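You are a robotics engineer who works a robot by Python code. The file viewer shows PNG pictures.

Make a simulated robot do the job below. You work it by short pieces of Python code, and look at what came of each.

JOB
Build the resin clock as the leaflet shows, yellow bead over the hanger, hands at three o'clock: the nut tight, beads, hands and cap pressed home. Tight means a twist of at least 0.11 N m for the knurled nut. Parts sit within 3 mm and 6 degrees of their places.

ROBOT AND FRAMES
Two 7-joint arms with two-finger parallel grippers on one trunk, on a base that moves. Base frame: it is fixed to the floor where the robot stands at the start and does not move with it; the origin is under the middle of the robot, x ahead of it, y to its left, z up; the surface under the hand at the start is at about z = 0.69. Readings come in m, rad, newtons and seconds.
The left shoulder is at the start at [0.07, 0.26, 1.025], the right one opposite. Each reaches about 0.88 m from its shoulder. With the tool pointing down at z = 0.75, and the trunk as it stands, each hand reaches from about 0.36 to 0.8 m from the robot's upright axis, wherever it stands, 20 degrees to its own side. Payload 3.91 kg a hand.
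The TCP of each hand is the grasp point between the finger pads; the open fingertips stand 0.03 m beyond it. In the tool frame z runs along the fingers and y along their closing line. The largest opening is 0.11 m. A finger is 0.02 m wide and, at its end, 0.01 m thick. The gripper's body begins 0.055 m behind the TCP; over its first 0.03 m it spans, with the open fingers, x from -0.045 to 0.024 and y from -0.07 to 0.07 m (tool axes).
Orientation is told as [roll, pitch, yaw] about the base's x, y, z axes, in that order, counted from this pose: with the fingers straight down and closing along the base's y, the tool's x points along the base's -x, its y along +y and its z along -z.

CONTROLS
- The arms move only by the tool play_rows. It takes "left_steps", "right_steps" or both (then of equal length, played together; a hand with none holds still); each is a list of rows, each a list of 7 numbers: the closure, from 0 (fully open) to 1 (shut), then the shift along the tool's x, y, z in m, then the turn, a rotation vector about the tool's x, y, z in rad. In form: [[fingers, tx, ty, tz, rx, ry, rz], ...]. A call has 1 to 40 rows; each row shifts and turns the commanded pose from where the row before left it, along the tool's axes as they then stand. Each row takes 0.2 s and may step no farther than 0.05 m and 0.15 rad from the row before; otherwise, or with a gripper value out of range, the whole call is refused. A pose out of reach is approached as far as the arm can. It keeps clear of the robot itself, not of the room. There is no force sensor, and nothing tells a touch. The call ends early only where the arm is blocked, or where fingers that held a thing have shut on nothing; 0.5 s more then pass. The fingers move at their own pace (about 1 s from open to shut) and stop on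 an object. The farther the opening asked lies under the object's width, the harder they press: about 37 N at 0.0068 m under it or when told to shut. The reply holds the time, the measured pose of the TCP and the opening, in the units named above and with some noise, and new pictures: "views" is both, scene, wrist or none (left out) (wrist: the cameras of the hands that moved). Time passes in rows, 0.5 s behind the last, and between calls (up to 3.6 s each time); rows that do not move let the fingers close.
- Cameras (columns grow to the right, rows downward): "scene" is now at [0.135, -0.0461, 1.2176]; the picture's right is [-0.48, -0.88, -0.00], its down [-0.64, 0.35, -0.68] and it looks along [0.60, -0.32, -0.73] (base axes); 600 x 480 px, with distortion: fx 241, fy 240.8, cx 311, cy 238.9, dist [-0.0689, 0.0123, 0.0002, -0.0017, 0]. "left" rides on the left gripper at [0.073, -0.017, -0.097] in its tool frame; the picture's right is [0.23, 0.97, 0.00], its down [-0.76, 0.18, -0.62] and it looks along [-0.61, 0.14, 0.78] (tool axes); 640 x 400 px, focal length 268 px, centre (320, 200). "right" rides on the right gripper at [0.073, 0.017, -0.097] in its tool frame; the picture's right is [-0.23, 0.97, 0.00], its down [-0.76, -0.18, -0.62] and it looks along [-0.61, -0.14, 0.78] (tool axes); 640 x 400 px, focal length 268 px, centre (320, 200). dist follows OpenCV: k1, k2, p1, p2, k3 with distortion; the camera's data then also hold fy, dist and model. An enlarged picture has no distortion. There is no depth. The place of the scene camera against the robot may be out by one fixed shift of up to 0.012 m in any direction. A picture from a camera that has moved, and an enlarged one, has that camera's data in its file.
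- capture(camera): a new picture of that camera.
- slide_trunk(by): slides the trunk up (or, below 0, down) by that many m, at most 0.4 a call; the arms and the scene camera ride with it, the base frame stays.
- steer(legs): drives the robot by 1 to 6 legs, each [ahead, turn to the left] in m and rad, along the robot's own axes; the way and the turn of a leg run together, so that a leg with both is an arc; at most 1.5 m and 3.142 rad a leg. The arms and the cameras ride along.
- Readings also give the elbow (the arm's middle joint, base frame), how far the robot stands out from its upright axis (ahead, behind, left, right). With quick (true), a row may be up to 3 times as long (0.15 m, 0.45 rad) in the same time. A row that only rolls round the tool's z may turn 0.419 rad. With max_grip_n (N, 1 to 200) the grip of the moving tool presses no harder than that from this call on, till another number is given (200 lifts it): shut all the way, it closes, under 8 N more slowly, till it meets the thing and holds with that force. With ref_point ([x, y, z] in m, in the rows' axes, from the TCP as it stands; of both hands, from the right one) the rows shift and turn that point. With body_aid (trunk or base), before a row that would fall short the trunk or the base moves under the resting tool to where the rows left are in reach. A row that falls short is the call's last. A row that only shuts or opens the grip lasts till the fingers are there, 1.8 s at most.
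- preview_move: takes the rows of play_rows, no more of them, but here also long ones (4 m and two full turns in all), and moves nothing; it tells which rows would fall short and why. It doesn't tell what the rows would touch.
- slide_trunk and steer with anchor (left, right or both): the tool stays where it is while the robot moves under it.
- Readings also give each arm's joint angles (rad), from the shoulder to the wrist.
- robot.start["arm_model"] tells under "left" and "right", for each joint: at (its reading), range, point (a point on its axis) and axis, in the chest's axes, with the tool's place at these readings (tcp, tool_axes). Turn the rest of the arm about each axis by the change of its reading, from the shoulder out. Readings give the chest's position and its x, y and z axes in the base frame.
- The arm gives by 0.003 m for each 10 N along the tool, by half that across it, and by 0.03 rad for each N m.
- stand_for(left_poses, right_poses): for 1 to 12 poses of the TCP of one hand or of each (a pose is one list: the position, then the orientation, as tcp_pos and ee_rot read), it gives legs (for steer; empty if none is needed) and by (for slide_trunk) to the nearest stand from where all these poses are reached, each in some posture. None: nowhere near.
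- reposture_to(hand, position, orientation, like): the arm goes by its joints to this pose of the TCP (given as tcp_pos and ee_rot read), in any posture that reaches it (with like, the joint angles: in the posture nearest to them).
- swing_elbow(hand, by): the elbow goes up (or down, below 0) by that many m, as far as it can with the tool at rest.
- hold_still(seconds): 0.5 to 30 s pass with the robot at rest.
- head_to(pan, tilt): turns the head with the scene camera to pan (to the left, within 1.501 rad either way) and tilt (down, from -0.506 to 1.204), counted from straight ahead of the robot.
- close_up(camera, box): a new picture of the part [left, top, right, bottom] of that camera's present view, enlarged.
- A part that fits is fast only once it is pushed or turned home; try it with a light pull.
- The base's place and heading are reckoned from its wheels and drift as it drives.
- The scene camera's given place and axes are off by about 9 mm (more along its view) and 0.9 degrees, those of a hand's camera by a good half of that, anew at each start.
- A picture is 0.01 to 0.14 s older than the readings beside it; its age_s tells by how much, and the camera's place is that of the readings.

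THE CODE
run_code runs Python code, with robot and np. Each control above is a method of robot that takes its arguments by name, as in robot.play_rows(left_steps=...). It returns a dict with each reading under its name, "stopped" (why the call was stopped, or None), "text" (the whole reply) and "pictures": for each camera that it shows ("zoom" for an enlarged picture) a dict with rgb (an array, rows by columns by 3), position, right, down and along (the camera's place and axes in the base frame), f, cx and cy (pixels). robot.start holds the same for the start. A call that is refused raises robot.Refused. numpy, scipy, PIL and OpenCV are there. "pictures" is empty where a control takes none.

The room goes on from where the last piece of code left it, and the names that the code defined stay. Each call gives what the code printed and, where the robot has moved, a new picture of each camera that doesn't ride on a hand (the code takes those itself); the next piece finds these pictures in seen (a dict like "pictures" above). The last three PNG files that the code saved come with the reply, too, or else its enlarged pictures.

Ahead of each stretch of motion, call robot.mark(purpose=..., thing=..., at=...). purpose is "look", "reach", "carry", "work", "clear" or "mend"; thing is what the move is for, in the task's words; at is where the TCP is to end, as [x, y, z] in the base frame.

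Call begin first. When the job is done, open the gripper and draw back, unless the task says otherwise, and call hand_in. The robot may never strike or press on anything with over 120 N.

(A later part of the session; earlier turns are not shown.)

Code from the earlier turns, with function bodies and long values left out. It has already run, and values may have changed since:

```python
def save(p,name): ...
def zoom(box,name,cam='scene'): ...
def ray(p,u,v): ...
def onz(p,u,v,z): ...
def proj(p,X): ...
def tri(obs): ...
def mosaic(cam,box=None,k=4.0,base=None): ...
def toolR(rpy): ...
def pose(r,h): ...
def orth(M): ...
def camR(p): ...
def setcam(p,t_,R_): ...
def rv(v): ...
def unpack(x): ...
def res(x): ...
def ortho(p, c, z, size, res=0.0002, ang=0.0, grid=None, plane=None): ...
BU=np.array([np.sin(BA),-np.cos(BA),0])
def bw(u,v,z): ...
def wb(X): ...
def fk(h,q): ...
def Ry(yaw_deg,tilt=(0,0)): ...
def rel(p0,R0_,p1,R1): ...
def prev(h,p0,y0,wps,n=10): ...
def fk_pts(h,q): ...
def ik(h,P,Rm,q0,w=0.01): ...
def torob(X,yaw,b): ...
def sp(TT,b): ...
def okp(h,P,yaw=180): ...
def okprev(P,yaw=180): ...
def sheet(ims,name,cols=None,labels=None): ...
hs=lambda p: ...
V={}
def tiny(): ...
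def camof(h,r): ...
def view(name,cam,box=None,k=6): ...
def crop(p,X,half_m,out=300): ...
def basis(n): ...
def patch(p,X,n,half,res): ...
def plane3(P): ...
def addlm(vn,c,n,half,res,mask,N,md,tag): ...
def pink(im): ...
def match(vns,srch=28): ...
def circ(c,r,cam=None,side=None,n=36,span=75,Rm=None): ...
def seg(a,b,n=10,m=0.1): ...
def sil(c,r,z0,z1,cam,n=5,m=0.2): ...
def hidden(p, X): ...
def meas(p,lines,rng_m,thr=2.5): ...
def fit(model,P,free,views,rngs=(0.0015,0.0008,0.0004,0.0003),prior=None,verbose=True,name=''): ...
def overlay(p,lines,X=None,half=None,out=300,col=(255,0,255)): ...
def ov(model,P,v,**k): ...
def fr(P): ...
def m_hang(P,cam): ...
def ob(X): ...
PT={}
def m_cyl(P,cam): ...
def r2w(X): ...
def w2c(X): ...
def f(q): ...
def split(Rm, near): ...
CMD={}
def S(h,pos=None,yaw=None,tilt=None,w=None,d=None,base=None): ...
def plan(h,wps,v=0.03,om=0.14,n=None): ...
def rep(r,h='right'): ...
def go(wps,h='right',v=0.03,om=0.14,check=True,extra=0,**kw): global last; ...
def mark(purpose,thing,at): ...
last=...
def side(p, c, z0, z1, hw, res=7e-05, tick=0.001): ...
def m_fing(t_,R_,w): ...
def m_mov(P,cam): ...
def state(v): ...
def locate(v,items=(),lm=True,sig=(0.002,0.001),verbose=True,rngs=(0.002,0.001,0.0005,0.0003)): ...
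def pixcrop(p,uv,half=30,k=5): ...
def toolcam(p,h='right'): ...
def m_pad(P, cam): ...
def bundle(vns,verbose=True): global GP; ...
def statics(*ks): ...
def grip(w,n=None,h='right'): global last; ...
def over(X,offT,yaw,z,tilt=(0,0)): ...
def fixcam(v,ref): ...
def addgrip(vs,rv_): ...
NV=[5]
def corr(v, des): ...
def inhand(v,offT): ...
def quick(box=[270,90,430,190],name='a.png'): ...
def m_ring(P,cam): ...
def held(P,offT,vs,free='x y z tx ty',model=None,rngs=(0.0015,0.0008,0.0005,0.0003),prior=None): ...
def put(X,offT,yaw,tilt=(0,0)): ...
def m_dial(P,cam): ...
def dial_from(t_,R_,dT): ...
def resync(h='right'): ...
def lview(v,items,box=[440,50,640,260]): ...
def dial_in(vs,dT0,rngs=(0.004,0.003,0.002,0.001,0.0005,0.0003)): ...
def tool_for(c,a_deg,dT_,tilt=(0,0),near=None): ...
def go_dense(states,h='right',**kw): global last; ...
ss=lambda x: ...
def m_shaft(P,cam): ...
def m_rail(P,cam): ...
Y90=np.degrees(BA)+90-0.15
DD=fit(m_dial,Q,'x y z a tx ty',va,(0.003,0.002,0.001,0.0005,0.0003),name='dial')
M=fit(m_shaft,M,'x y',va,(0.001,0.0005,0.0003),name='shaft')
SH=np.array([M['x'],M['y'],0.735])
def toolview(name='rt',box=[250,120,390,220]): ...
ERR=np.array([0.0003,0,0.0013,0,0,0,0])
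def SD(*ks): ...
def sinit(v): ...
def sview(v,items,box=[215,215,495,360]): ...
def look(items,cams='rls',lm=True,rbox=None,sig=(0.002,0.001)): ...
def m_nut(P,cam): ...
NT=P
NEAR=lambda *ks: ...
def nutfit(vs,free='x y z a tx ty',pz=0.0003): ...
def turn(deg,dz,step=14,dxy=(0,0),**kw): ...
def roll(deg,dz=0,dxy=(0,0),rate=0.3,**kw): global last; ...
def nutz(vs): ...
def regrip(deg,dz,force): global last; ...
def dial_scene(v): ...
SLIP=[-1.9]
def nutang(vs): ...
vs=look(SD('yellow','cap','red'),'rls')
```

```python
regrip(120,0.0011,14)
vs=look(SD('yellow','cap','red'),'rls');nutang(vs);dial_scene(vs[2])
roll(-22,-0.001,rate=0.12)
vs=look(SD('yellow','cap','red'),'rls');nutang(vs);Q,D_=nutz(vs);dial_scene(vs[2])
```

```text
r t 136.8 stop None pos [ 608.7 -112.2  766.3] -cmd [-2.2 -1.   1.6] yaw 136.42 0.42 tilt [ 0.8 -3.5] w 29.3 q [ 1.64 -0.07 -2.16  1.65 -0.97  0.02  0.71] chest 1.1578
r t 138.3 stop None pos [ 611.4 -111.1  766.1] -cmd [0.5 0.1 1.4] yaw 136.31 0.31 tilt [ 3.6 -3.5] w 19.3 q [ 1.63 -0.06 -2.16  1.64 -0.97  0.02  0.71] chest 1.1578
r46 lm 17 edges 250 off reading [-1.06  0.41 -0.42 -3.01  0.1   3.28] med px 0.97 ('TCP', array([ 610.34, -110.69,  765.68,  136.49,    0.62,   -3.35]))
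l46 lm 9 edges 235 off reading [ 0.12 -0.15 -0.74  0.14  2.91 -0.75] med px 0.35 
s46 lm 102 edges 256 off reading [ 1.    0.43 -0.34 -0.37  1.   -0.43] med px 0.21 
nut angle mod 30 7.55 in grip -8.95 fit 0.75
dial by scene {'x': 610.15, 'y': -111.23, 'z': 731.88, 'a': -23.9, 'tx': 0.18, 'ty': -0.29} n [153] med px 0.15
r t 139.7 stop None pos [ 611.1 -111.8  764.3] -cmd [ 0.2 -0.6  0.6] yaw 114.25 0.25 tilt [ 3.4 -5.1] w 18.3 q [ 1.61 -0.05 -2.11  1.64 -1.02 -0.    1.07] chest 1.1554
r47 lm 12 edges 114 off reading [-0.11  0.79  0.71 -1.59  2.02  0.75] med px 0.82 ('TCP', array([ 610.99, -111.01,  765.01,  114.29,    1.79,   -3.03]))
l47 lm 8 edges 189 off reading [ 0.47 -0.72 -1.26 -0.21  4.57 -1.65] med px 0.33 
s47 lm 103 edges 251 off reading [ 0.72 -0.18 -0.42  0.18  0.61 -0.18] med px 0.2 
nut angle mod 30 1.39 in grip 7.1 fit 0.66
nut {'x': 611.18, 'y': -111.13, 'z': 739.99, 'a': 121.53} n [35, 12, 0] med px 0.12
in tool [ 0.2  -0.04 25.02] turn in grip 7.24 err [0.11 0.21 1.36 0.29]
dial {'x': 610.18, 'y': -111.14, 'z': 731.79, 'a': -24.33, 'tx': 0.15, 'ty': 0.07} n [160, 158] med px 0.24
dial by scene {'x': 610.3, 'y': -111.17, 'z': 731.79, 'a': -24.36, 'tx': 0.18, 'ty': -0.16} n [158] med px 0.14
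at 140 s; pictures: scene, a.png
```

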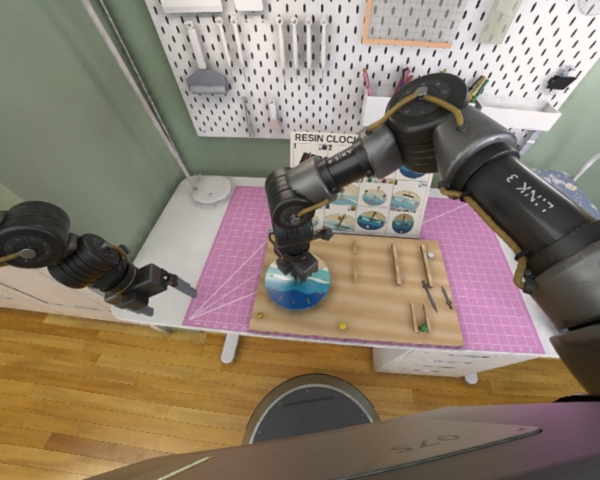

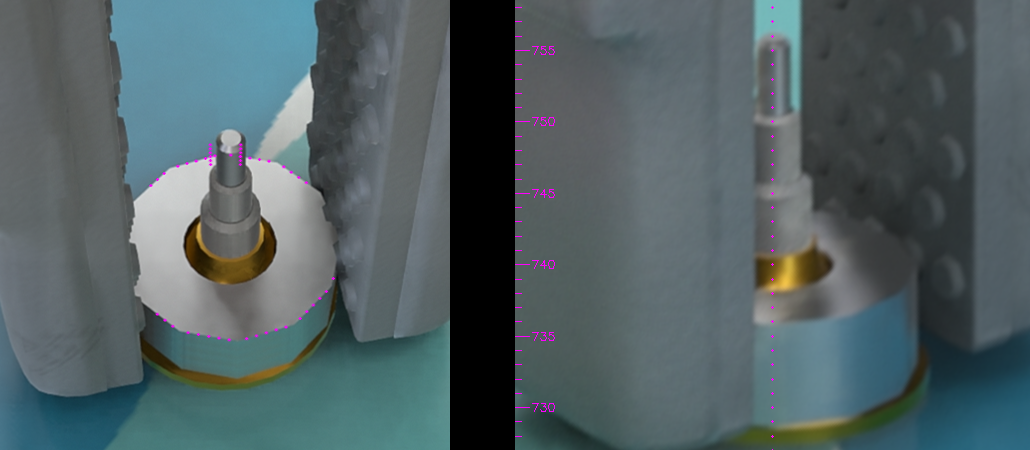

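```python
def refit(vs,zmin=0.742):
    global DD,M,SH
    DD=fit(m_dial,DD,'x y z a tx ty',vs,(0.002,0.001,0.0005,0.0003),name='dial');M=fit(m_shaft,dict(M,zmin=zmin),'x y',vs,(0.001,0.0005,0.0003),name='shaft');SH=np.array([M['x'],M['y'],0.735])
refit(vs)
grip(0.0,26)
roll(-24,0,rate=0.1)
vs=look(SD('yellow','cap','red'),'rls');nutang(vs);Q,D_=nutz(vs);dial_scene(vs[2])
```

```text
dial {'x': 610.42, 'y': -110.96, 'z': 732.07, 'a': -24.39, 'tx': 0.09, 'ty': -0.04} n [177, 134, 159] med px 0.56
shaft {'x': 611.0, 'y': -110.09} n [36, 18, 0] med px 0.33
r t 140.0 stop None pos [ 611.  -111.9  764.4] -cmd [ 0.1 -0.7  0.7] yaw 114.36 0.36 tilt [ 3.4 -5.1] w 18.0 q [ 1.61 -0.05 -2.11  1.64 -1.02 -0.    1.07] chest 1.1554
r t 141.2 stop None pos [ 611.3 -111.8  764.3] -cmd [ 0.4 -0.6  0.6] yaw 90.47 0.47 tilt [ 0.1 -8. ] w 18.0 q [ 1.56 -0.03 -2.04  1.63 -1.1  -0.04  1.46] chest 1.1555
r48 lm 11 edges 218 off reading [-0.62  0.81  0.55 -0.26  0.01 18.27] med px 0.88 ('TCP', array([ 610.68, -110.99,  764.85,   91.52,   -0.05,   -7.99]))
l48 lm 8 edges 183 off reading [-0.44  0.06 -0.48 -1.08 -0.21 -0.95] med px 0.38 
s48 lm 107 edges 271 off reading [ 0.9   0.08 -0.41  0.02  0.75 -0.28] med px 0.18 
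nut angle mod 30 11.05 in grip 9.53 fit 0.75
nut {'x': 610.83, 'y': -111.35, 'z': 740.39, 'a': 101.16} n [34, 27, 0] med px 0.31
in tool [ 0.35  0.05 24.46] turn in grip 9.64 err [-0.2   0.23  1.2   1.52]
dial {'x': 610.25, 'y': -111.08, 'z': 732.29, 'a': -25.14, 'tx': 0.11, 'ty': -0.26} n [160, 184] med px 0.2
dial by scene {'x': 610.45, 'y': -111.12, 'z': 731.76, 'a': -25.14, 'tx': 0.19, 'ty': -0.26} n [184] med px 0.15
at 141 s; pictures: scene, a.png
```

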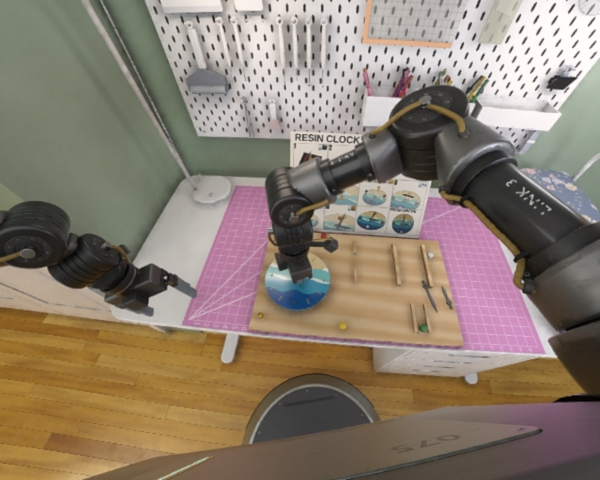

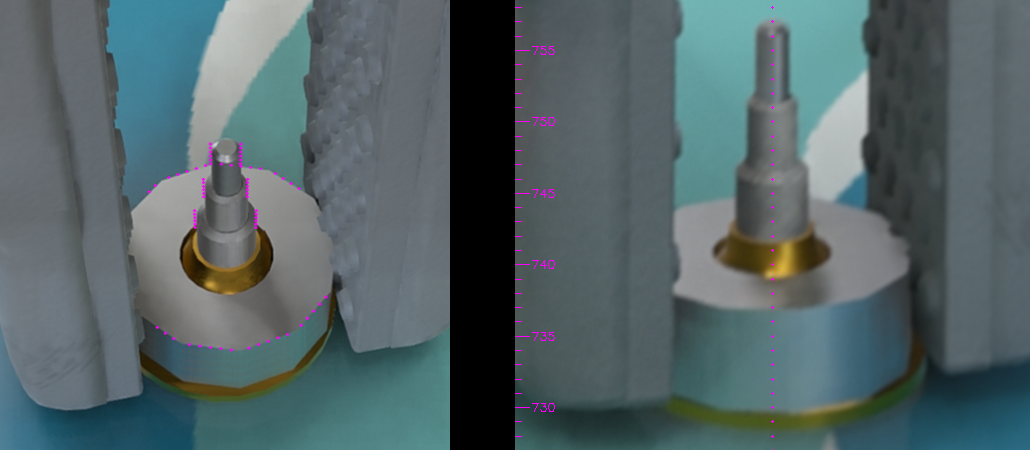

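```python
mark('clear','nut',CMD['right']+[0,0,0.026,0,0,0,0])
grip(0.030)
gG=S('right',bw(169.6,-121.4,0.7373),Y90,[0,0],0.028)
up=S('right',d=[0,-0.001,0.026]);hv=S('right',d=[0.0008,0,0.009],base=gG);mid=up*0.5+hv*0.5;mid[2]=0.788;pre=S('right',d=[0.006,0.007,0.010],base=hv)
mark('reach','green bead',gG)
go([up,mid,pre,hv],v=[0.012,0.036,0.032,0.005])
vs=look(NEAR('green','yellow','white'),'r',sig=(0.001,0.0004));print((state(vs[0])-gG)*1000)
def inspect():
    n=NV[0];sview('s%d'%n,NEAR(*LOOSE));lview('l%d'%n,NEAR(*[k for k in LOOSE if k in('yellow','cap')]),[380,0,640,290]);return ['s%d'%n,'l%d'%n]
LOOSE=['yellow','red','cap','white']
va=inspect();refit(va)
sheet([crop(V[vs[0]],bw(172,-121,0.71),0.04,450),side(va[1],SH,0.727,0.7585,0.018)],'a.png')
```

```text
r t 142.0 stop None pos [ 609.9 -111.7  764. ] -cmd [-1.  -0.5  0.3] yaw 90.18 0.18 tilt [-0.  1.] w 29.9 q [ 1.56 -0.03 -2.04  1.62 -1.1  -0.03  1.46] chest 1.1554
r t 145.3 stop None pos [ 384.9 -370.8  747.5] -cmd [ 0.  -1.3  1.2] yaw 66.35 0.2 tilt [ 1.9 -3. ] w 29.9 q [ 1.44  0.84 -2.18  2.43 -1.13 -0.59  1.71] chest 1.1562
r49 lm 0 edges 45 off reading [-0.55  0.73 -0.48  0.    0.   -0.  ] med px 0.19 ('TCP', array([ 384.35, -370.07,  747.02,   66.35,    1.95,   -3.03]))
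[  0.29999261  -0.5577071    9.71508932 198.12318036   1.94952988  -3.03387029   0.        ]
s49 lm 78 edges 206 off reading [ 0.64  0.42 -0.43 -0.33  0.43 -0.33] med px 0.18 
l49 lm 25 edges 96 off reading [-0.3   0.13 -0.2  -0.71  0.56 -0.88] med px 0.29 
dial {'x': 610.35, 'y': -111.04, 'z': 732.2, 'a': -25.36, 'tx': -0.0, 'ty': -0.12} n [283, 201] med px 0.24
shaft {'x': 611.06, 'y': -110.4} n [26, 34] med px 0.56
at 145 s; pictures: scene, a.png
```

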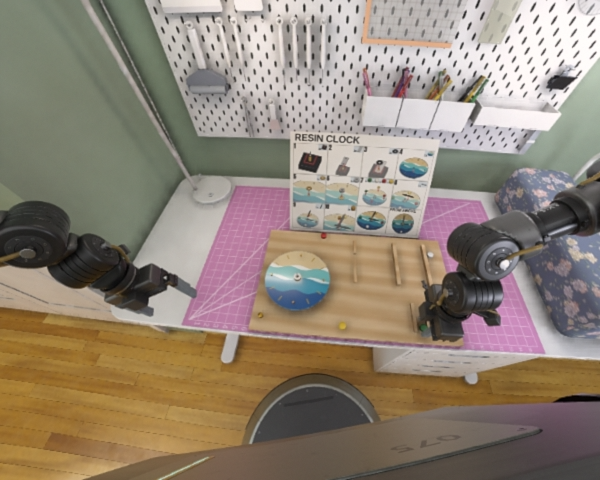

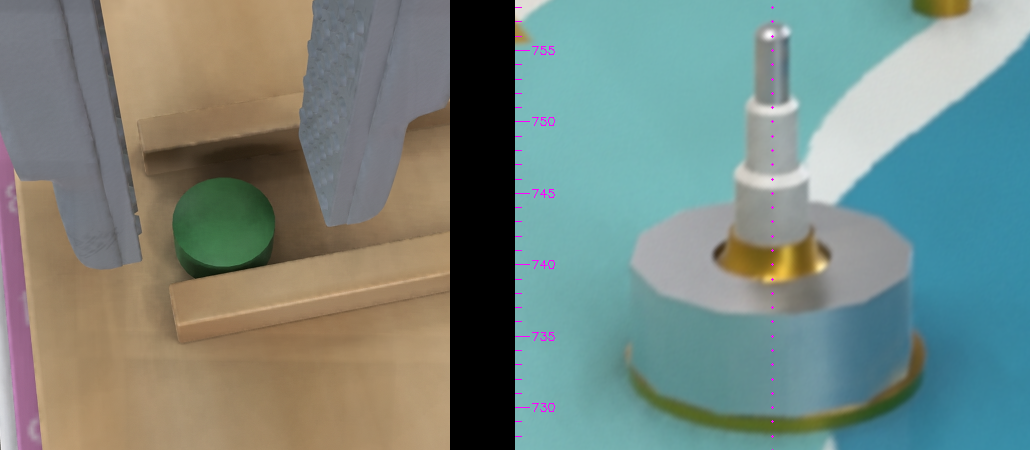

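```python
M.update(y=-0.1111);SH=np.array([M['x'],M['y'],0.735])
tg=S('right',d=[-0.0002,0.0003,-0.0095])
go([tg],v=0.0035)
grip(0.0,5)
def inpick(k):
    vs=toolview();t_,R_=V[vs[0]]['toolfit'];P=fit(m_cyl,PT[k],'x y',vs,(0.003,0.002,0.001,0.0005,0.0003),name=k);o=R_.T@(np.array([P['x'],P['y'],P['z']])-t_);print('in tool',o*1000)
    sheet([ov(m_cyl,P,vs[0],out=400,half=0.02)],'b.png');return o
gT=inpick('green')
def pin(hour,z=0.0):
    a=-hour*np.pi/6;return fr(DD)[0](DD['pr']*np.cos(a),DD['pr']*np.sin(a),z)
def m_bead(P,cam):
    F_,Rm_=fr(dict(P,a=0));c=F_(0,0);cl_=Rm_.T@(cam-c)
    return [c+l@Rm_.T for l in [circ([0,0,0],P['r'],cl_,'far',span=85,n=48),circ([0,0,0],P['r'],cl_,'near',n=24),circ([0,0,-P['h']],P['r'],cl_,'near',span=85,n=48)]+sil([0,0],P['r'],-P['h'],0,cl_,5)]
def beadfit(k,o,vs,hour,free='x y z tx ty'):
    Q,o=held(PT[k],o,vs,free,model=m_bead);F_,Rm_=fr(dict(Q,a=0));b=F_(0,0,-0.008);Fd,Rd=fr(DD);print('bottom off pin',(Rd.T@(b-pin(hour))*1000).round(2),'world',((b-pin(hour))*1000).round(2),'err',((state(vs[0])-CMD['right'])[:3]*1000).round(2))
    sheet([overlay(v,m_bead(Q,V[v]['position'])+m_dial(DD,V[v]['position']),X=pin(hour,0.008),half=0.02,out=400) for v in vs],'a.png');return Q,o,b-pin(hour)
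if 0.015<last['right_width']<0.0185:
    tg=put(pin(9,0.017),gT,Y90)-ERR
    up=S('right',d=[0.001,0.001,0.013]);m1=S('right',[0.46,-0.22,0.775]);m2=S('right',[0.565,-0.07,0.786]);
    mark('carry','green bead',tg-[0,0,0.008,0,0,0,0])
    go([up,m1,m2,S('right',d=[-0.006,-0.001,0.005],base=tg),tg],v=[0.006,0.036,0.036,0.024,0.003])
    vs=look(SD('yellow','cap','red'),'rl');Q,gT,e=beadfit('green',gT,vs,9)
```

```text
r t 146.3 stop None pos [ 384.1 -370.7  737.4] -cmd [-0.6 -1.5  0.6] yaw 66.35 0.2 tilt [ 2.9 -3.4] w 29.9 q [ 1.4   0.84 -2.18  2.41 -1.11 -0.61  1.69] chest 1.1563
r t 148.1 stop None pos [ 384.3 -370.4  737.2] -cmd [-0.4 -1.2  0.4] yaw 66.35 0.2 tilt [ 2.9 -3.4] w 17.3 q [ 1.4   0.84 -2.18  2.41 -1.11 -0.61  1.68] chest 1.1563
green {'x': 383.44, 'y': -372.66} n [25] med px 0.39
in tool [ 2.51780668 -0.0704173  24.63182086]
r t 152.2 stop None pos [640.8 -44.7 772.5] -cmd [-0.5 -0.1 -0.1] yaw 66.35 0.2 tilt [ 2.9 -3.4] w 17.4 q [ 1.55 -0.2  -1.99  1.36 -1.16  0.06  1.81] chest 1.1514
r50 lm 35 edges 186 off reading [ 0.22 -0.64  0.96 -2.45  0.93 -1.35] med px 0.93 ('TCP', array([641.02, -45.34, 773.46,  66.27,   0.41,  -2.51]))
l50 lm 7 edges 255 off reading [-0.19  0.08 -0.25 -0.17  0.59 -1.07] med px 0.3 
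held {'x': 639.91, 'y': -47.83, 'z': 749.2, 'tx': -0.61, 'ty': -0.27} n [33, 17] med px 0.38
in tool [ 2.76  0.07 24.26]
bottom off pin [-0.28 -1.2   8.93] world [-0.79 -0.97  8.93] err [-0.33 -0.72  0.86]
at 152 s; pictures: scene, b.png, a.png
```

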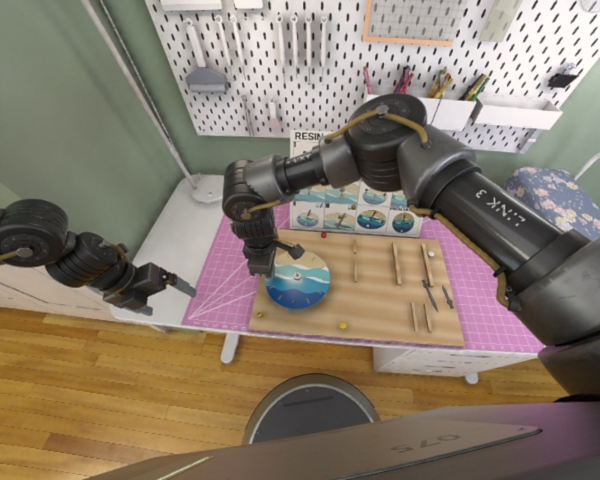

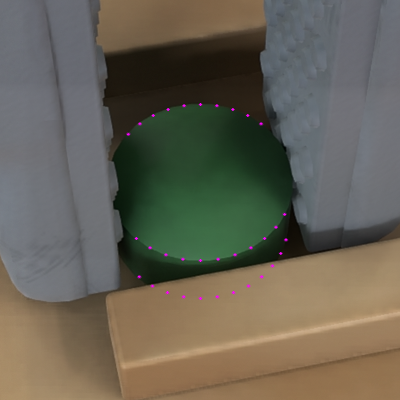

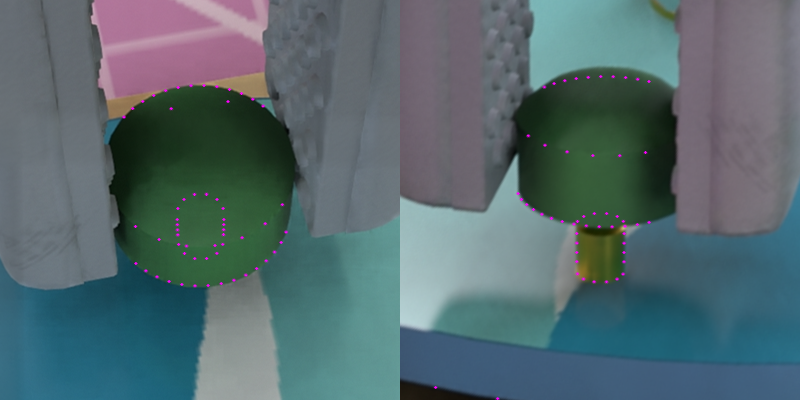

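```python
def gam(im,g=0.5): return (255*(im/255.)**g).astype(np.uint8)
ims=[]
for v in vs: V[v]['rgb']=gam(V[v]['rgb'],0.55)
for t0 in (0,0.1):
    Q2=fit(m_bead,dict(Q,tx=-t0*0.915,ty=t0*0.4),'x y z tx ty',vs,(0.0015,0.001,0.0007,0.0004,0.0003),name='bead')
sheet([overlay(v,m_bead(Q2,V[v]['position']),X=pin(9,0.011),half=0.014,out=450) for v in vs]+[ov(m_cyl,PT['yellow'],vs[1],half=0.014,out=450)],'a.png')
```

```text
bead {'x': 639.89, 'y': -47.84, 'z': 749.23, 'tx': -0.74, 'ty': -0.18} n [33, 17] med px 0.37
bead {'x': 639.89, 'y': -47.85, 'z': 749.23, 'tx': -0.74, 'ty': -0.17} n [33, 17] med px 0.38
at 152 s; pictures: a.png
```

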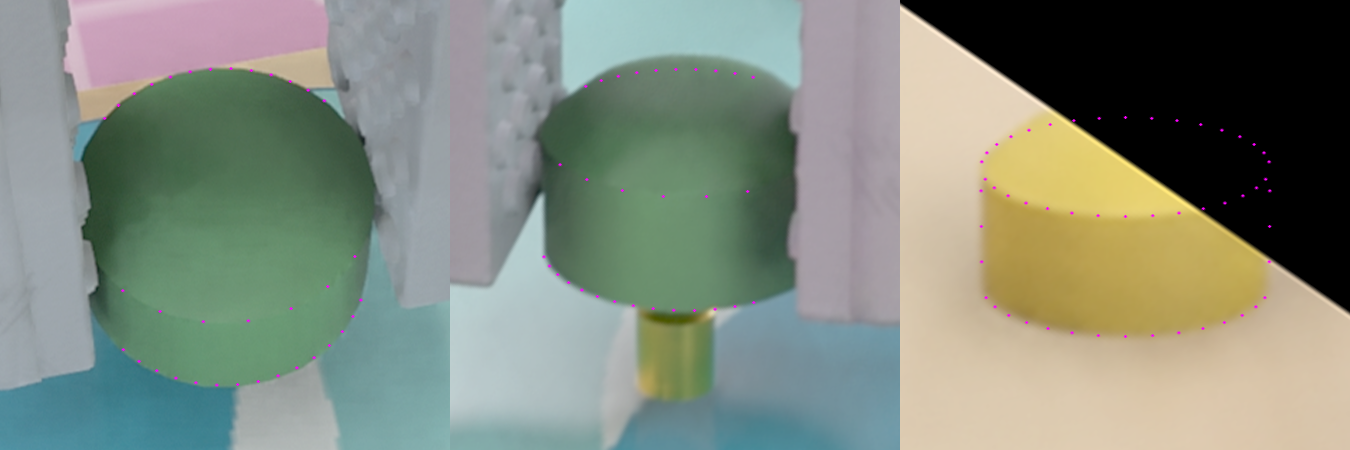

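```python
gT=np.array([0.00265,0,0.0244])
go([S('right',d=[0.00065,0.0007,-0.0024])],v=0.0012)
vs=look(SD('yellow','cap','red'),'rl');Q,o,e=beadfit('green',gT,vs,9)
```

```text
r t 153.2 stop None pos [641.7 -43.9 769.4] -cmd [-0.3  0.  -0.8] yaw 66.35 0.2 tilt [ 2.9 -3.4] w 17.4 q [ 1.55 -0.2  -1.99  1.35 -1.16  0.06  1.81] chest 1.1514
r51 lm 33 edges 177 off reading [-0.42 -1.07  2.22 -1.93  1.07 -1.13] med px 0.78 ('TCP', array([641.28, -44.97, 771.62,  66.28,   0.93,  -2.37]))
l51 lm 8 edges 251 off reading [-0.24  0.06 -0.29 -0.34  0.52 -1.18] med px 0.27 
held {'x': 640.16, 'y': -47.35, 'z': 747.23, 'tx': -0.77, 'ty': -0.83} n [32, 17] med px 0.29
in tool [ 2.68  0.11 24.39]
bottom off pin [-0.18 -0.65  6.97] world [-0.45 -0.51  6.97] err [-0.71 -1.05  1.42]
at 153 s; pictures: scene, a.png
```

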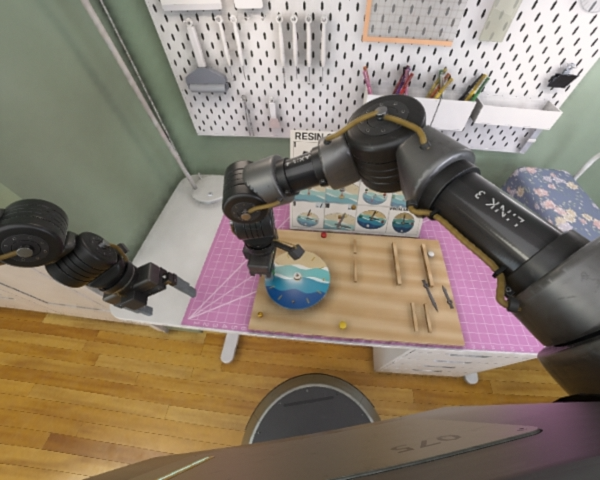

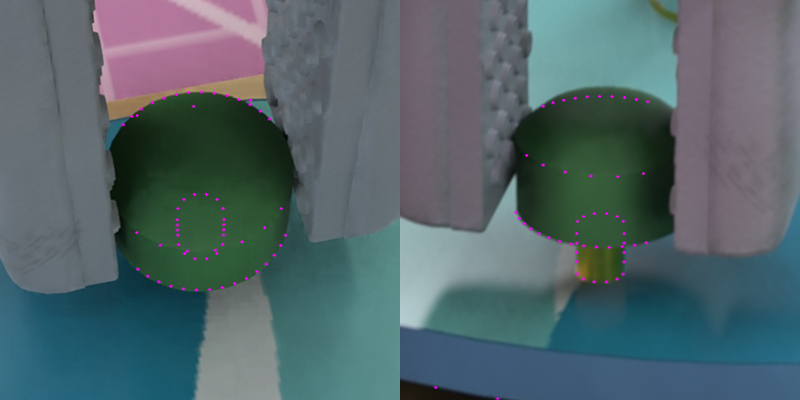

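```python
def look2(cams='rls'):
    # places the cameras by still things, then fits the dial as it now lies
    global DN
    vs=look(NEAR(*LOOSE),cams,sig=(0.001,0.0008))
    DN=fit(m_dial,DD,'x y z a tx ty',vs,(0.004,0.003,0.002,0.001,0.0006),name='dial')
    for v in vs: locate(v,[(m_dial,DN)],lm=False,sig=(0.003,0.003),verbose=v[0]=='r')
    return vs
def pin(hour,z=0.0,D_=None):
    D_=D_ or DD;a=-hour*np.pi/6;return fr(D_)[0](D_['pr']*np.cos(a),D_['pr']*np.sin(a),z)
def beadon(k,vs,hour,h0=(0,2,4,6)):
    best=None;Fd,Rd=fr(DN)
    for h in h0:
        X=pin(hour,0.0079+h/1000,DN);Q=fit(m_bead,dict(PT[k],x=X[0],y=X[1],z=X[2],tx=DN['tx'],ty=DN['ty']),'x y z tx ty',vs,(0.0012,0.0008,0.0005,0.0003),verbose=False);sc=0
        for v in vs:
            p=V[v];L=m_bead(Q,p['position']);u,n,ok=meas(p,L,0.0003);sc+=np.sum(ok&(abs(((proj(p,np.concatenate(L))-u)*n).sum(1))<0.8))
        if best is None or sc>best[0]: best=(sc,Q)
    Q=best[1];F_,Rm_=fr(dict(Q,a=0));t_,R_=V[vs[0]]['toolfit']
    print('score',best[0],'bottom off pin',(Rd.T@(F_(0,0,-0.0079)-pin(hour,0,DN))*1000).round(2),'tilt to dial',np.degrees([Q['tx']-DN['tx'],Q['ty']-DN['ty']]).round(1),'in tool',(R_.T@(F_(0,0)-t_)*1000).round(2),'err',((state(vs[0])-CMD['right'])[:3]*1000).round(2))
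    sheet([overlay(v,m_bead(Q,V[v]['position']),X=pin(hour,0.006),half=0.02,out=400) for v in vs],'a.png');return Q
tg=S('right',d=[0.00035,0.0004,-0.0075])
go([S('right',d=[0.00035,0.0004,-0.001]),tg],v=[0.0007,0.0016])
vs=look2();Q=beadon('green',vs,9)
```

```text
r t 154.7 stop None pos [642.1 -43.7 763.6] -cmd [-0.2 -0.2  0.9] yaw 66.35 0.2 tilt [ 2.9 -3.4] w 17.4 q [ 1.53 -0.21 -2.    1.33 -1.15  0.06  1.8 ] chest 1.1514
r52 lm 30 edges 53 off reading [-0.34  0.31  0.73 -0.51  0.41 -1.34] med px 0.76 ('TCP', array([641.76, -43.39, 764.33,  66.27,   2.35,  -3.03]))
l52 lm 8 edges 82 off reading [-0.48 -0.04 -0.7  -1.39  0.05 -1.21] med px 0.15 
s52 lm 86 edges 208 off reading [ 0.67  0.46 -0.46 -0.38  0.54 -0.39] med px 0.17 
dial {'x': 610.73, 'y': -110.39, 'z': 732.62, 'a': -24.9, 'tx': -0.93, 'ty': 0.37} n [112, 161, 230] med px 0.34
r52 lm 0 edges 108 off reading [-0.4   0.26  0.97  0.99  0.11 -1.54] med px 0.52 ('TCP', array([641.7 , -43.44, 764.57,  66.26,   3.85,  -3.33]))
score 53 bottom off pin [0.06 0.38 0.7 ] tilt to dial [ 1.1 -0.5] in tool [ 2.61 -0.05 24.59] err [-0.64  0.08  1.87]
at 155 s; pictures: scene, a.png
```

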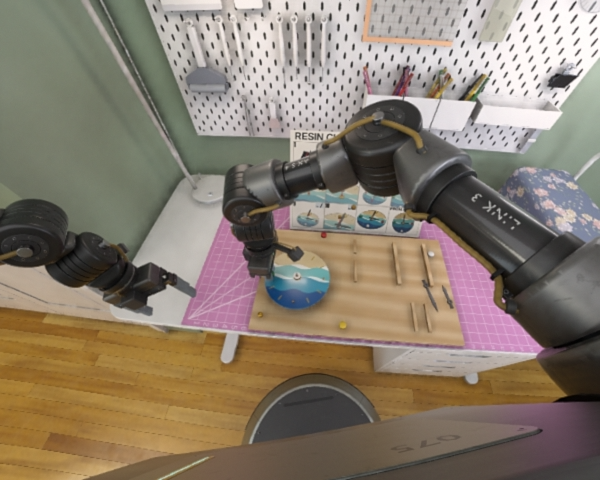

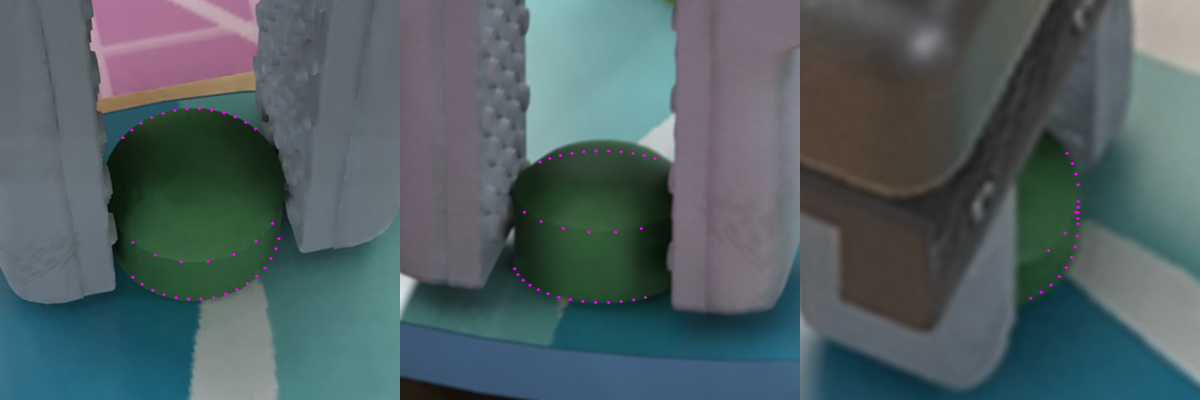

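```python
tg=S('right',d=[0,0,-0.006])
mark('work','green bead',tg)
go([tg],v=0.0015,max_grip_n=15)
vs=look2();Q=beadon('green',vs,9,(0,1))
```

```text
r t 155.8 stop None pos [642.1 -42.7 762.8] -cmd [-0.2  0.8  6.1] yaw 66.35 0.2 tilt [ 2.1 -5.3] w 16.9 q [ 1.53 -0.21 -2.    1.33 -1.15  0.06  1.79] chest 1.151
r53 lm 33 edges 53 off reading [-0.24 -0.83  0.6  -0.15  1.81 -0.79] med px 0.83 ('TCP', array([641.86, -43.53, 763.4 ,  66.3 ,   1.9 ,  -3.46]))
l53 lm 8 edges 82 off reading [ 0.62 -0.59  0.22 -1.33 -0.18 -1.22] med px 0.22 
s53 lm 85 edges 209 off reading [ 1.04  0.42 -0.48 -0.39  0.86 -0.34] med px 0.17 
dial {'x': 610.82, 'y': -110.44, 'z': 732.64, 'a': -24.9, 'tx': -0.97, 'ty': 0.34} n [112, 159, 227] med px 0.31
r53 lm 0 edges 109 off reading [-0.35 -0.83  0.75  1.07  0.16 -1.23] med px 0.52 ('TCP', array([641.75, -43.53, 763.55,  66.28,   3.12,  -5.11]))
score 59 bottom off pin [ 0.11  0.13 -0.07] tilt to dial [-0.  -0.4] in tool [ 2.66 -0.03 24.35] err [-0.59 -0.02  6.86]
at 156 s; pictures: scene, a.png
```

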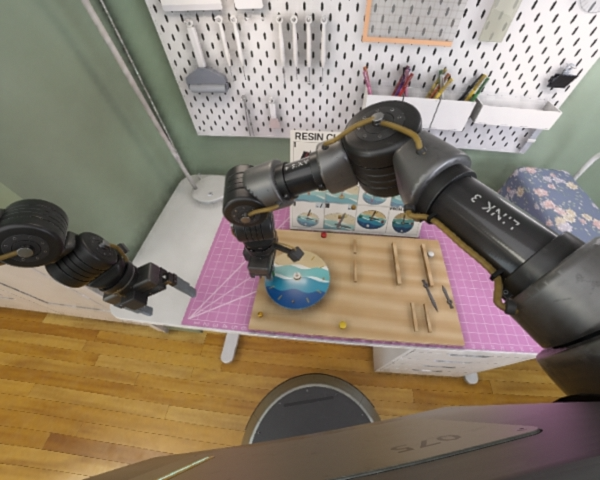

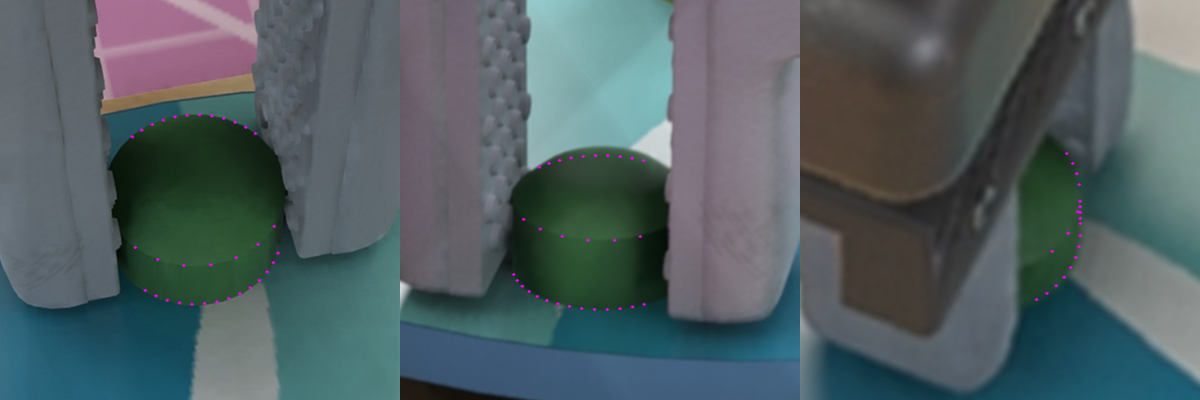

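```python
tg=S('right',d=[-0.0002,-0.0004,0]);tg[2]=0.7658
go([tg],v=0.003,max_grip_n=6)
vs=look2();Q=beadon('green',vs,9,(0,1,2))
```

```text
r t 157.1 stop None pos [641.3 -44.5 766.6] -cmd [-0.8 -0.6  0.8] yaw 66.35 0.2 tilt [ 2.1 -5.3] w 17.0 q [ 1.54 -0.2  -2.    1.35 -1.15  0.05  1.8 ] chest 1.1502
r54 lm 32 edges 53 off reading [-0.07 -0.13 -0.23 -0.08  0.27 -1.3 ] med px 0.6 ('TCP', array([641.23, -44.63, 766.37,  66.27,   1.97,  -5.  ]))
l54 lm 8 edges 84 off reading [ 1.33 -1.48 -1.46 -0.98  0.66 -1.41] med px 0.17 
s54 lm 87 edges 207 off reading [ 0.83  0.31 -0.55 -0.33  0.58 -0.37] med px 0.16 
dial {'x': 610.39, 'y': -111.28, 'z': 733.21, 'a': -24.93, 'tx': 1.37, 'ty': -0.63} n [109, 157, 228] med px 0.32
r54 lm 0 edges 107 off reading [-0.07 -0.24  0.11  2.16  1.01 -1.  ] med px 0.48 ('TCP', array([641.23, -44.74, 766.71,  66.29,   4.21,  -4.26]))
score 56 bottom off pin [-0.11 -0.42  0.8 ] tilt to dial [-0.3  0.4] in tool [ 3.16  0.11 22.93] err [-0.92 -0.82  0.91]
at 157 s; pictures: scene, a.png
```

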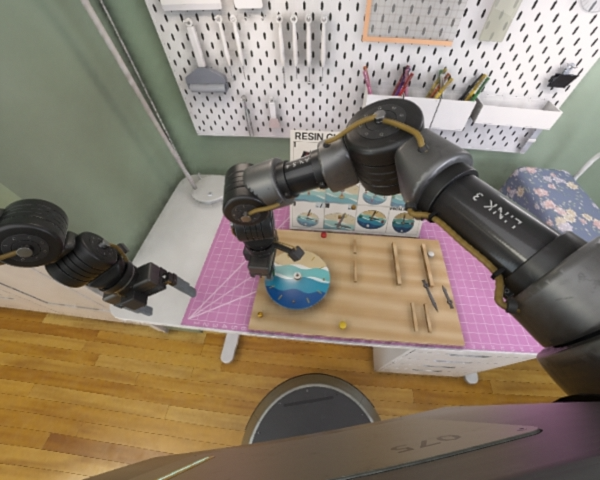

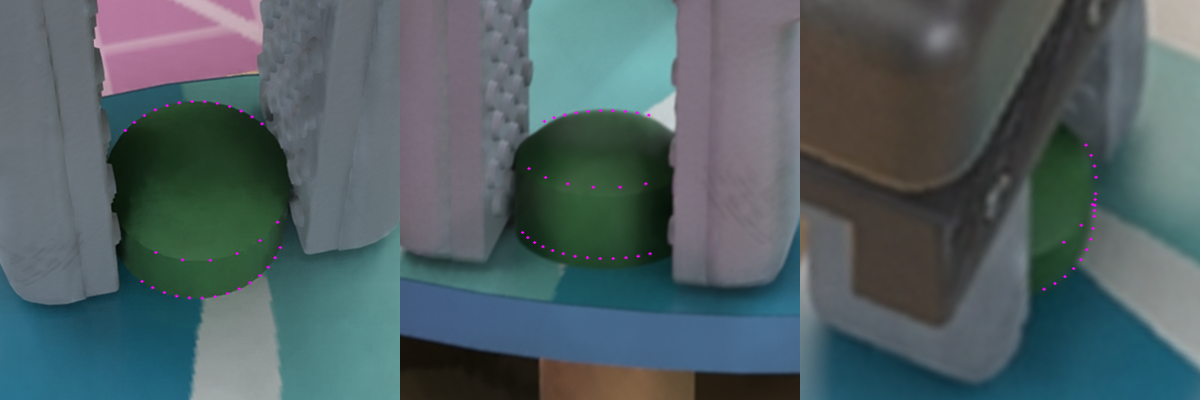

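```python
def m_bead(P,cam):
    F_,Rm_=fr(dict(P,a=0));c=F_(0,0);cl_=Rm_.T@(cam-c);low=cam[1]>0.12
    return [c+l@Rm_.T for l in ([] if low else [circ([0,0,0],P['r'],cl_,'far',span=85,n=48)])+[circ([0,0,0],P['r'],cl_,'near',n=24),circ([0,0,-P['h']],P['r'],cl_,'near',span=85,n=48)]+sil([0,0],P['r'],-P['h'],0,cl_,5)]
def setback(thing,dz=-0.0024,w=0.029):
    mark('clear',thing,CMD['right']+[0,0,0.02,0,0,0,0]);a=S('right',d=[0,0,dz/2]);b=S('right',d=[0,0,dz]);c=S('right',w=w,base=b)
    go_dense([a,b,c])
setback('green bead')
W_=PT['white'];gW=S('right',[W_['x'],W_['y'],0.7366],Y90,[0,0],0.029);gW[:3]+=BU*0.001+[0.0006,0,0]
hv=S('right',d=[0,0,0.0],base=gW)
mark('reach','white bead',gW)
go([S('right',d=[0,-0.002,0.015]),S('right',[0.635,-0.10,0.796]),S('right',[0.59,-0.38,0.785]),S('right',d=[0.001,0.003,0.024],base=hv),S('right',d=[0,0,0.006],base=hv),hv],v=[0.008,0.028,0.04,0.03,0.008,0.0035])
vs=look(NEAR('white'),'r',sig=(0.001,0.0004));t_,R_=V[vs[0]]['toolfit'];print('bead in tool',R_.T@(np.array([W_['x'],W_['y'],W_['z']])-t_)*1000)
LOOSE=['yellow','red','cap']
va=inspect();DD=fit(m_dial,DD,'x y z a tx ty',va,(0.002,0.001,0.0005,0.0003),name='dial');DN=DD
def beadcheck(k,vs,hour):
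    X=pin(hour,0.0079,DD);Q=fit(m_bead,dict(PT[k],x=X[0],y=X[1],z=X[2],tx=DD['tx'],ty=DD['ty']),'x y z',vs,(0.0012,0.0008,0.0005,0.0003),verbose=False);print(k,'off place',((np.array([Q['x'],Q['y'],Q['z']])-X)*1000).round(2))
beadcheck('green',va,9)
sheet([crop(V[vs[0]],[W_['x'],W_['y'],.71],0.035,400),crop(V[va[1]],pin(9,.004),0.02,400)],'a.png')
```

```text
r t 158.2 stop None pos [642.5 -44.4 765.1] -cmd [ 0.4 -0.5  1.7] yaw 66.35 0.2 tilt [ 2.1 -5.3] w 29.4 q [ 1.53 -0.21 -2.    1.34 -1.15  0.05  1.8 ] chest 1.1503
r t 162.5 stop None pos [ 561.9 -518.9  738.2] -cmd [-1.2 -1.7  1.6] yaw 66.35 0.2 tilt [ 2.9 -3.4] w 29.4 q [ 1.56  0.9  -2.14  1.66 -0.99 -0.05  0.97] chest 1.1502
r55 lm 2 edges 53 off reading [-0.45  1.38 -0.91  0.03 -0.03 -0.06] med px 0.27 ('TCP', array([ 561.45, -517.52,  737.29,   66.34,    2.89,   -3.47]))
bead in tool [-1.59234193 -0.8298826  24.79611897]
s55 lm 104 edges 157 off reading [ 0.6   0.29 -0.41 -0.21  0.4  -0.21] med px 0.15 
l55 lm 28 edges 95 off reading [ 1.38 -1.26 -1.11 -0.9   0.86 -0.94] med px 0.28 
dial {'x': 610.8, 'y': -110.96, 'z': 732.17, 'a': -25.0, 'tx': 0.0, 'ty': -0.1} n [266, 183] med px 0.22
green off place [-0.05 -0.01 -0.1 ]
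at 163 s; pictures: scene, a.png
```

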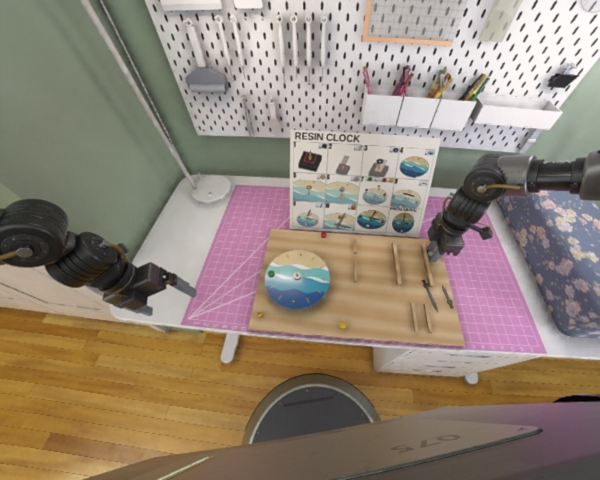

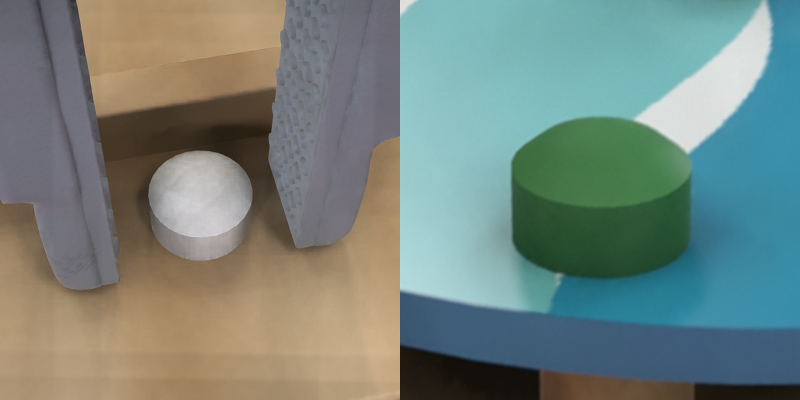

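```python
def inpick(k,ztop):
    vs=toolview();t_,R_=V[vs[0]]['toolfit'];X=t_+R_@[xg,0,ztop];P=fit(m_bead,dict(PT[k],x=X[0],y=X[1],z=X[2]),'x y',vs,(0.003,0.002,0.001,0.0005,0.0003),name=k);o=R_.T@(np.array([P['x'],P['y'],P['z']])-t_);print('in tool',o*1000);return o
def SD(*ks): return [(m_dial,DD)]+NEAR(*LOOSE)
grip(0.0,5);xg=-0.0016
gT=inpick('white',0.0247)
ERR=np.array([-0.0004,-0.0003,0.0013,0,0,0,0])
if 0.015<last['right_width']<0.0185:
    tg=put(pin(6,0.0165),gT,Y90)-ERR
    up=S('right',d=[-0.0003,-0.0005,0.02]);mid=(up+tg)/2;mid[2]=0.782
    mark('carry','white bead',tg-[0,0,0.008,0,0,0,0])
    go([up,mid,S('right',d=[0,-0.012,0.005],base=tg),S('right',d=[0,0,0.002],base=tg),tg],v=[0.008,0.038,0.034,0.006,0.002])
    vs=look(SD(),'rl');Q,gT,e=beadfit('white',gT,vs,6)
```

```text
r t 163.7 stop None pos [ 562.3 -518.9  737.8] -cmd [-0.8 -1.7  1.2] yaw 66.35 0.2 tilt [ 2.9 -3.4] w 17.5 q [ 1.56  0.9  -2.14  1.65 -0.99 -0.05  0.97] chest 1.1503
white {'x': 563.32, 'y': -517.07} n [33] med px 0.59
in tool [-1.98855862 -0.14506658 24.70184438]
r t 167.8 stop None pos [546.4 -82.5 773.3] -cmd [ 0.5 -0.1  1.3] yaw 66.35 0.2 tilt [ 2.9 -3.4] w 17.5 q [ 1.52 -0.06 -1.93  1.83 -1.23 -0.14  2.1 ] chest 1.1502
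r56 lm 4 edges 206 off reading [-0.2  -0.   -0.36  0.24 -2.59 -1.72] med px 0.59 ('TCP', array([546.2 , -82.5 , 772.94,  66.25,   3.1 ,  -6.03]))
l56 lm 9 edges 232 off reading [ 1.51 -1.39 -1.02  0.06  0.89 -1.09] med px 0.27 
held {'x': 546.98, 'y': -80.95, 'z': 748.8, 'tx': -0.43, 'ty': -0.57} n [32, 17] med px 0.29
in tool [-1.61  0.01 24.15]
bottom off pin [0.52 0.22 8.75] world [ 0.55 -0.02  8.75] err [ 0.25 -0.05  0.98]
at 168 s; pictures: scene, a.png
```

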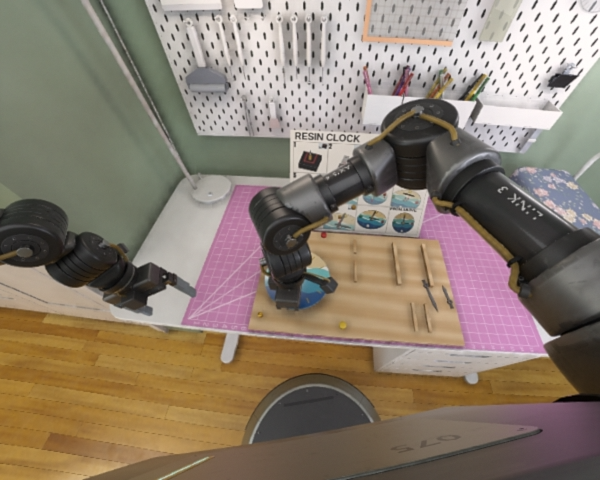

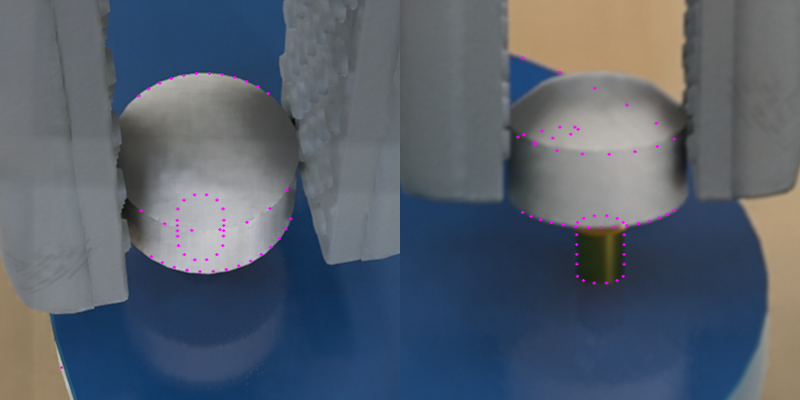

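```python
def gapof(Q,hour): return fr(DN)[1].T@(fr(dict(Q,a=0))[0](0,0,-0.0079)-pin(hour,0,DN))
def seat(k,hour,e,gain=0.8):
    d=-e*[gain,gain,0]
    go([S('right',d=d+[0,0,-(e[2]-0.0065)]),S('right',d=d+[0,0,-e[2]-0.0005])],v=[0.0011,0.0017])
    vs=look2();Q=beadon(k,vs,hour);g=gapof(Q,hour)
    if g[2]>0.002 or np.hypot(*g[:2])>0.001: print('NOT ON');return
    tg=S('right',d=[0,0,-0.0065]);mark('work',k+' bead',tg);go([tg],v=0.0016,max_grip_n=15)
    vs=look2();Q=beadon(k,vs,hour,(0,1));return vs,Q
out=seat('white',6,e)
```

```text
r t 169.7 stop None pos [544.3 -83.3 763.9] -cmd [-1.2 -0.9  1.2] yaw 66.23 0.08 tilt [ 3.8 -3.8] w 17.5 q [ 1.5  -0.06 -1.94  1.82 -1.23 -0.16  2.09] chest 1.1502
r57 lm 1 edges 0 off reading [ 0.24  0.85  0.54 -0.   -0.08  0.09] med px 0.08 ('TCP', array([544.54, -82.45, 764.44,  66.24,   3.77,  -3.92]))
l57 lm 9 edges 62 off reading [ 1.23 -1.48 -1.11 -0.23  0.71 -1.06] med px 0.28 
s57 lm 95 edges 156 off reading [ 0.46  0.24 -0.42 -0.21  0.34 -0.32] med px 0.15 
dial {'x': 609.75, 'y': -110.63, 'z': 732.52, 'a': -24.7, 'tx': -0.37, 'ty': -0.88} n [211, 157, 103] med px 0.52
r57 lm 0 edges 201 off reading [ 0.45  0.87  0.23  0.59 -1.64 -0.15] med px 0.48 ('TCP', array([544.75, -82.43, 764.13,  66.23,   4.36,  -5.48]))
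score 37 bottom off pin [0.22 0.3  0.66] tilt to dial [0.3 0.2] in tool [-1.66  0.02 24.25] err [-0.76  0.01  1.43]
r t 171.0 stop None pos [544.  -82.1 760.6] -cmd [-1.5  0.3  4.4] yaw 66.23 0.08 tilt [ 4.  -8.3] w 17.1 q [ 1.49 -0.06 -1.95  1.81 -1.23 -0.17  2.09] chest 1.1512
r58 lm 0 edges 0 off reading [0. 0. 0. 0. 0. 0.] med px 0.0 ('TCP', array([544.  , -82.1 , 760.6 ,  66.23,   3.99,  -8.31]))
l58 lm 8 edges 61 off reading [ 0.79 -0.81  0.17 -0.68  0.36 -1.3 ] med px 0.26 
s58 lm 95 edges 150 off reading [ 0.75  0.14 -0.49 -0.16  0.57 -0.26] med px 0.14 
dial {'x': 609.17, 'y': -110.15, 'z': 731.68, 'a': -24.55, 'tx': -0.45, 'ty': -1.03} n [213, 86, 49] med px 0.81
r58 lm 0 edges 200 off reading [-0.03  0.01  0.08 -0.18  0.45  0.03] med px 0.49 ('TCP', array([543.97, -82.09, 760.68,  66.23,   3.81,  -7.87]))
score 35 bottom off pin [ 0.17  0.12 -0.11] tilt to dial [-0.  -0.2] in tool [-1.52  0.06 22.6 ] err [-1.55  0.34  4.47]
at 171 s; pictures: scene, a.png
```

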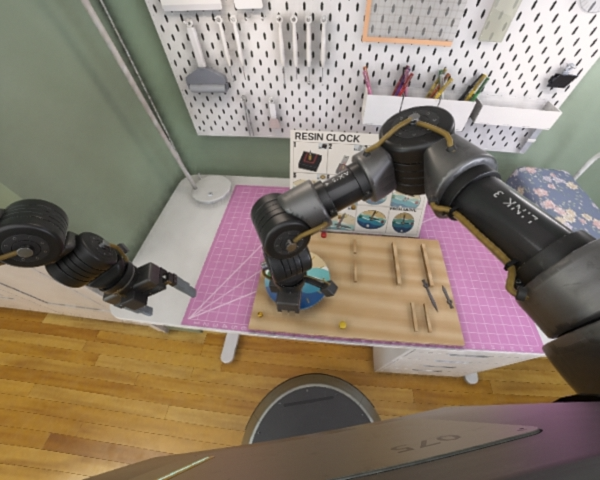

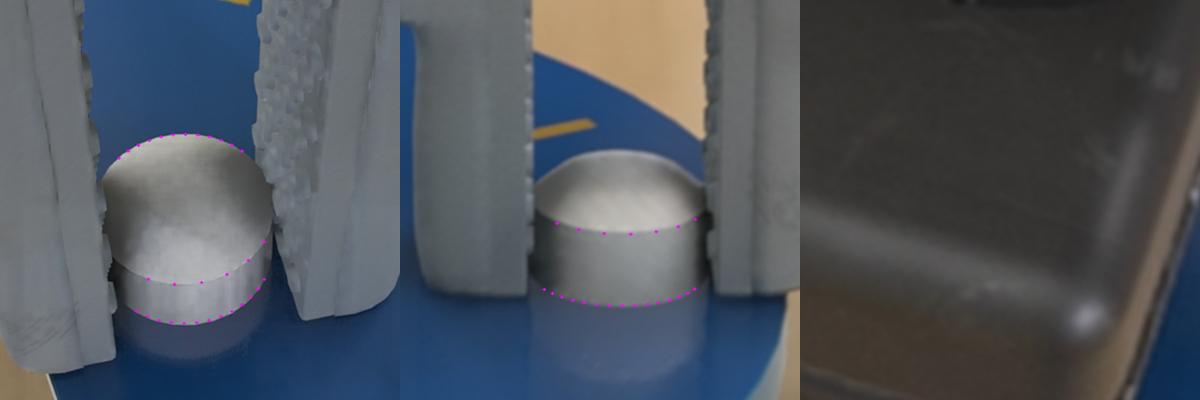

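```python
def pull(k,hour,ztop):
    tg=S('right');tg[2]=0.7401+ztop+0.0009
    go([tg],v=0.003,max_grip_n=6)
    vs=look2();Q=beadon(k,vs,hour,(0,1,2));print('pin risen by',round((pin(hour,0,DN)[2]-0.7322)*1000,2))
pull('white',6,0.0226)
```

```text
r t 172.1 stop None pos [545.  -84.6 764.4] -cmd [-0.5 -2.2  0.8] yaw 66.35 0.2 tilt [4.4 2.5] w 17.2 q [ 1.5  -0.05 -1.94  1.82 -1.23 -0.16  2.08] chest 1.1511
r59 lm 1 edges 0 off reading [-0.03  0.54 -0.07  0.02  0.01  0.07] med px 0.02 ('TCP', array([544.97, -84.06, 764.33,  66.35,   4.37,   2.47]))
l59 lm 8 edges 62 off reading [ 0.21 -0.97 -0.47 -0.22  1.25 -1.14] med px 0.29 
s59 lm 95 edges 156 off reading [ 0.69  0.22 -0.48 -0.17  0.52 -0.24] med px 0.14 
dial {'x': 610.48, 'y': -111.44, 'z': 732.36, 'a': -24.16, 'tx': 0.23, 'ty': 0.62} n [207, 160, 99] med px 0.58
r59 lm 0 edges 200 off reading [ 0.3   0.64 -0.7   1.06 -3.37 -0.56] med px 0.45 ('TCP', array([545.3 , -83.96, 763.7 ,  66.32,   5.42,  -0.92]))
score 33 bottom off pin [ 0.21  0.14 -0.14] tilt to dial [-0.2 -0.7] in tool [-1.61 -0.03 22.77] err [-0.21 -1.53  0.1 ]
pin risen by 0.98
at 172 s; pictures: scene, a.png
```

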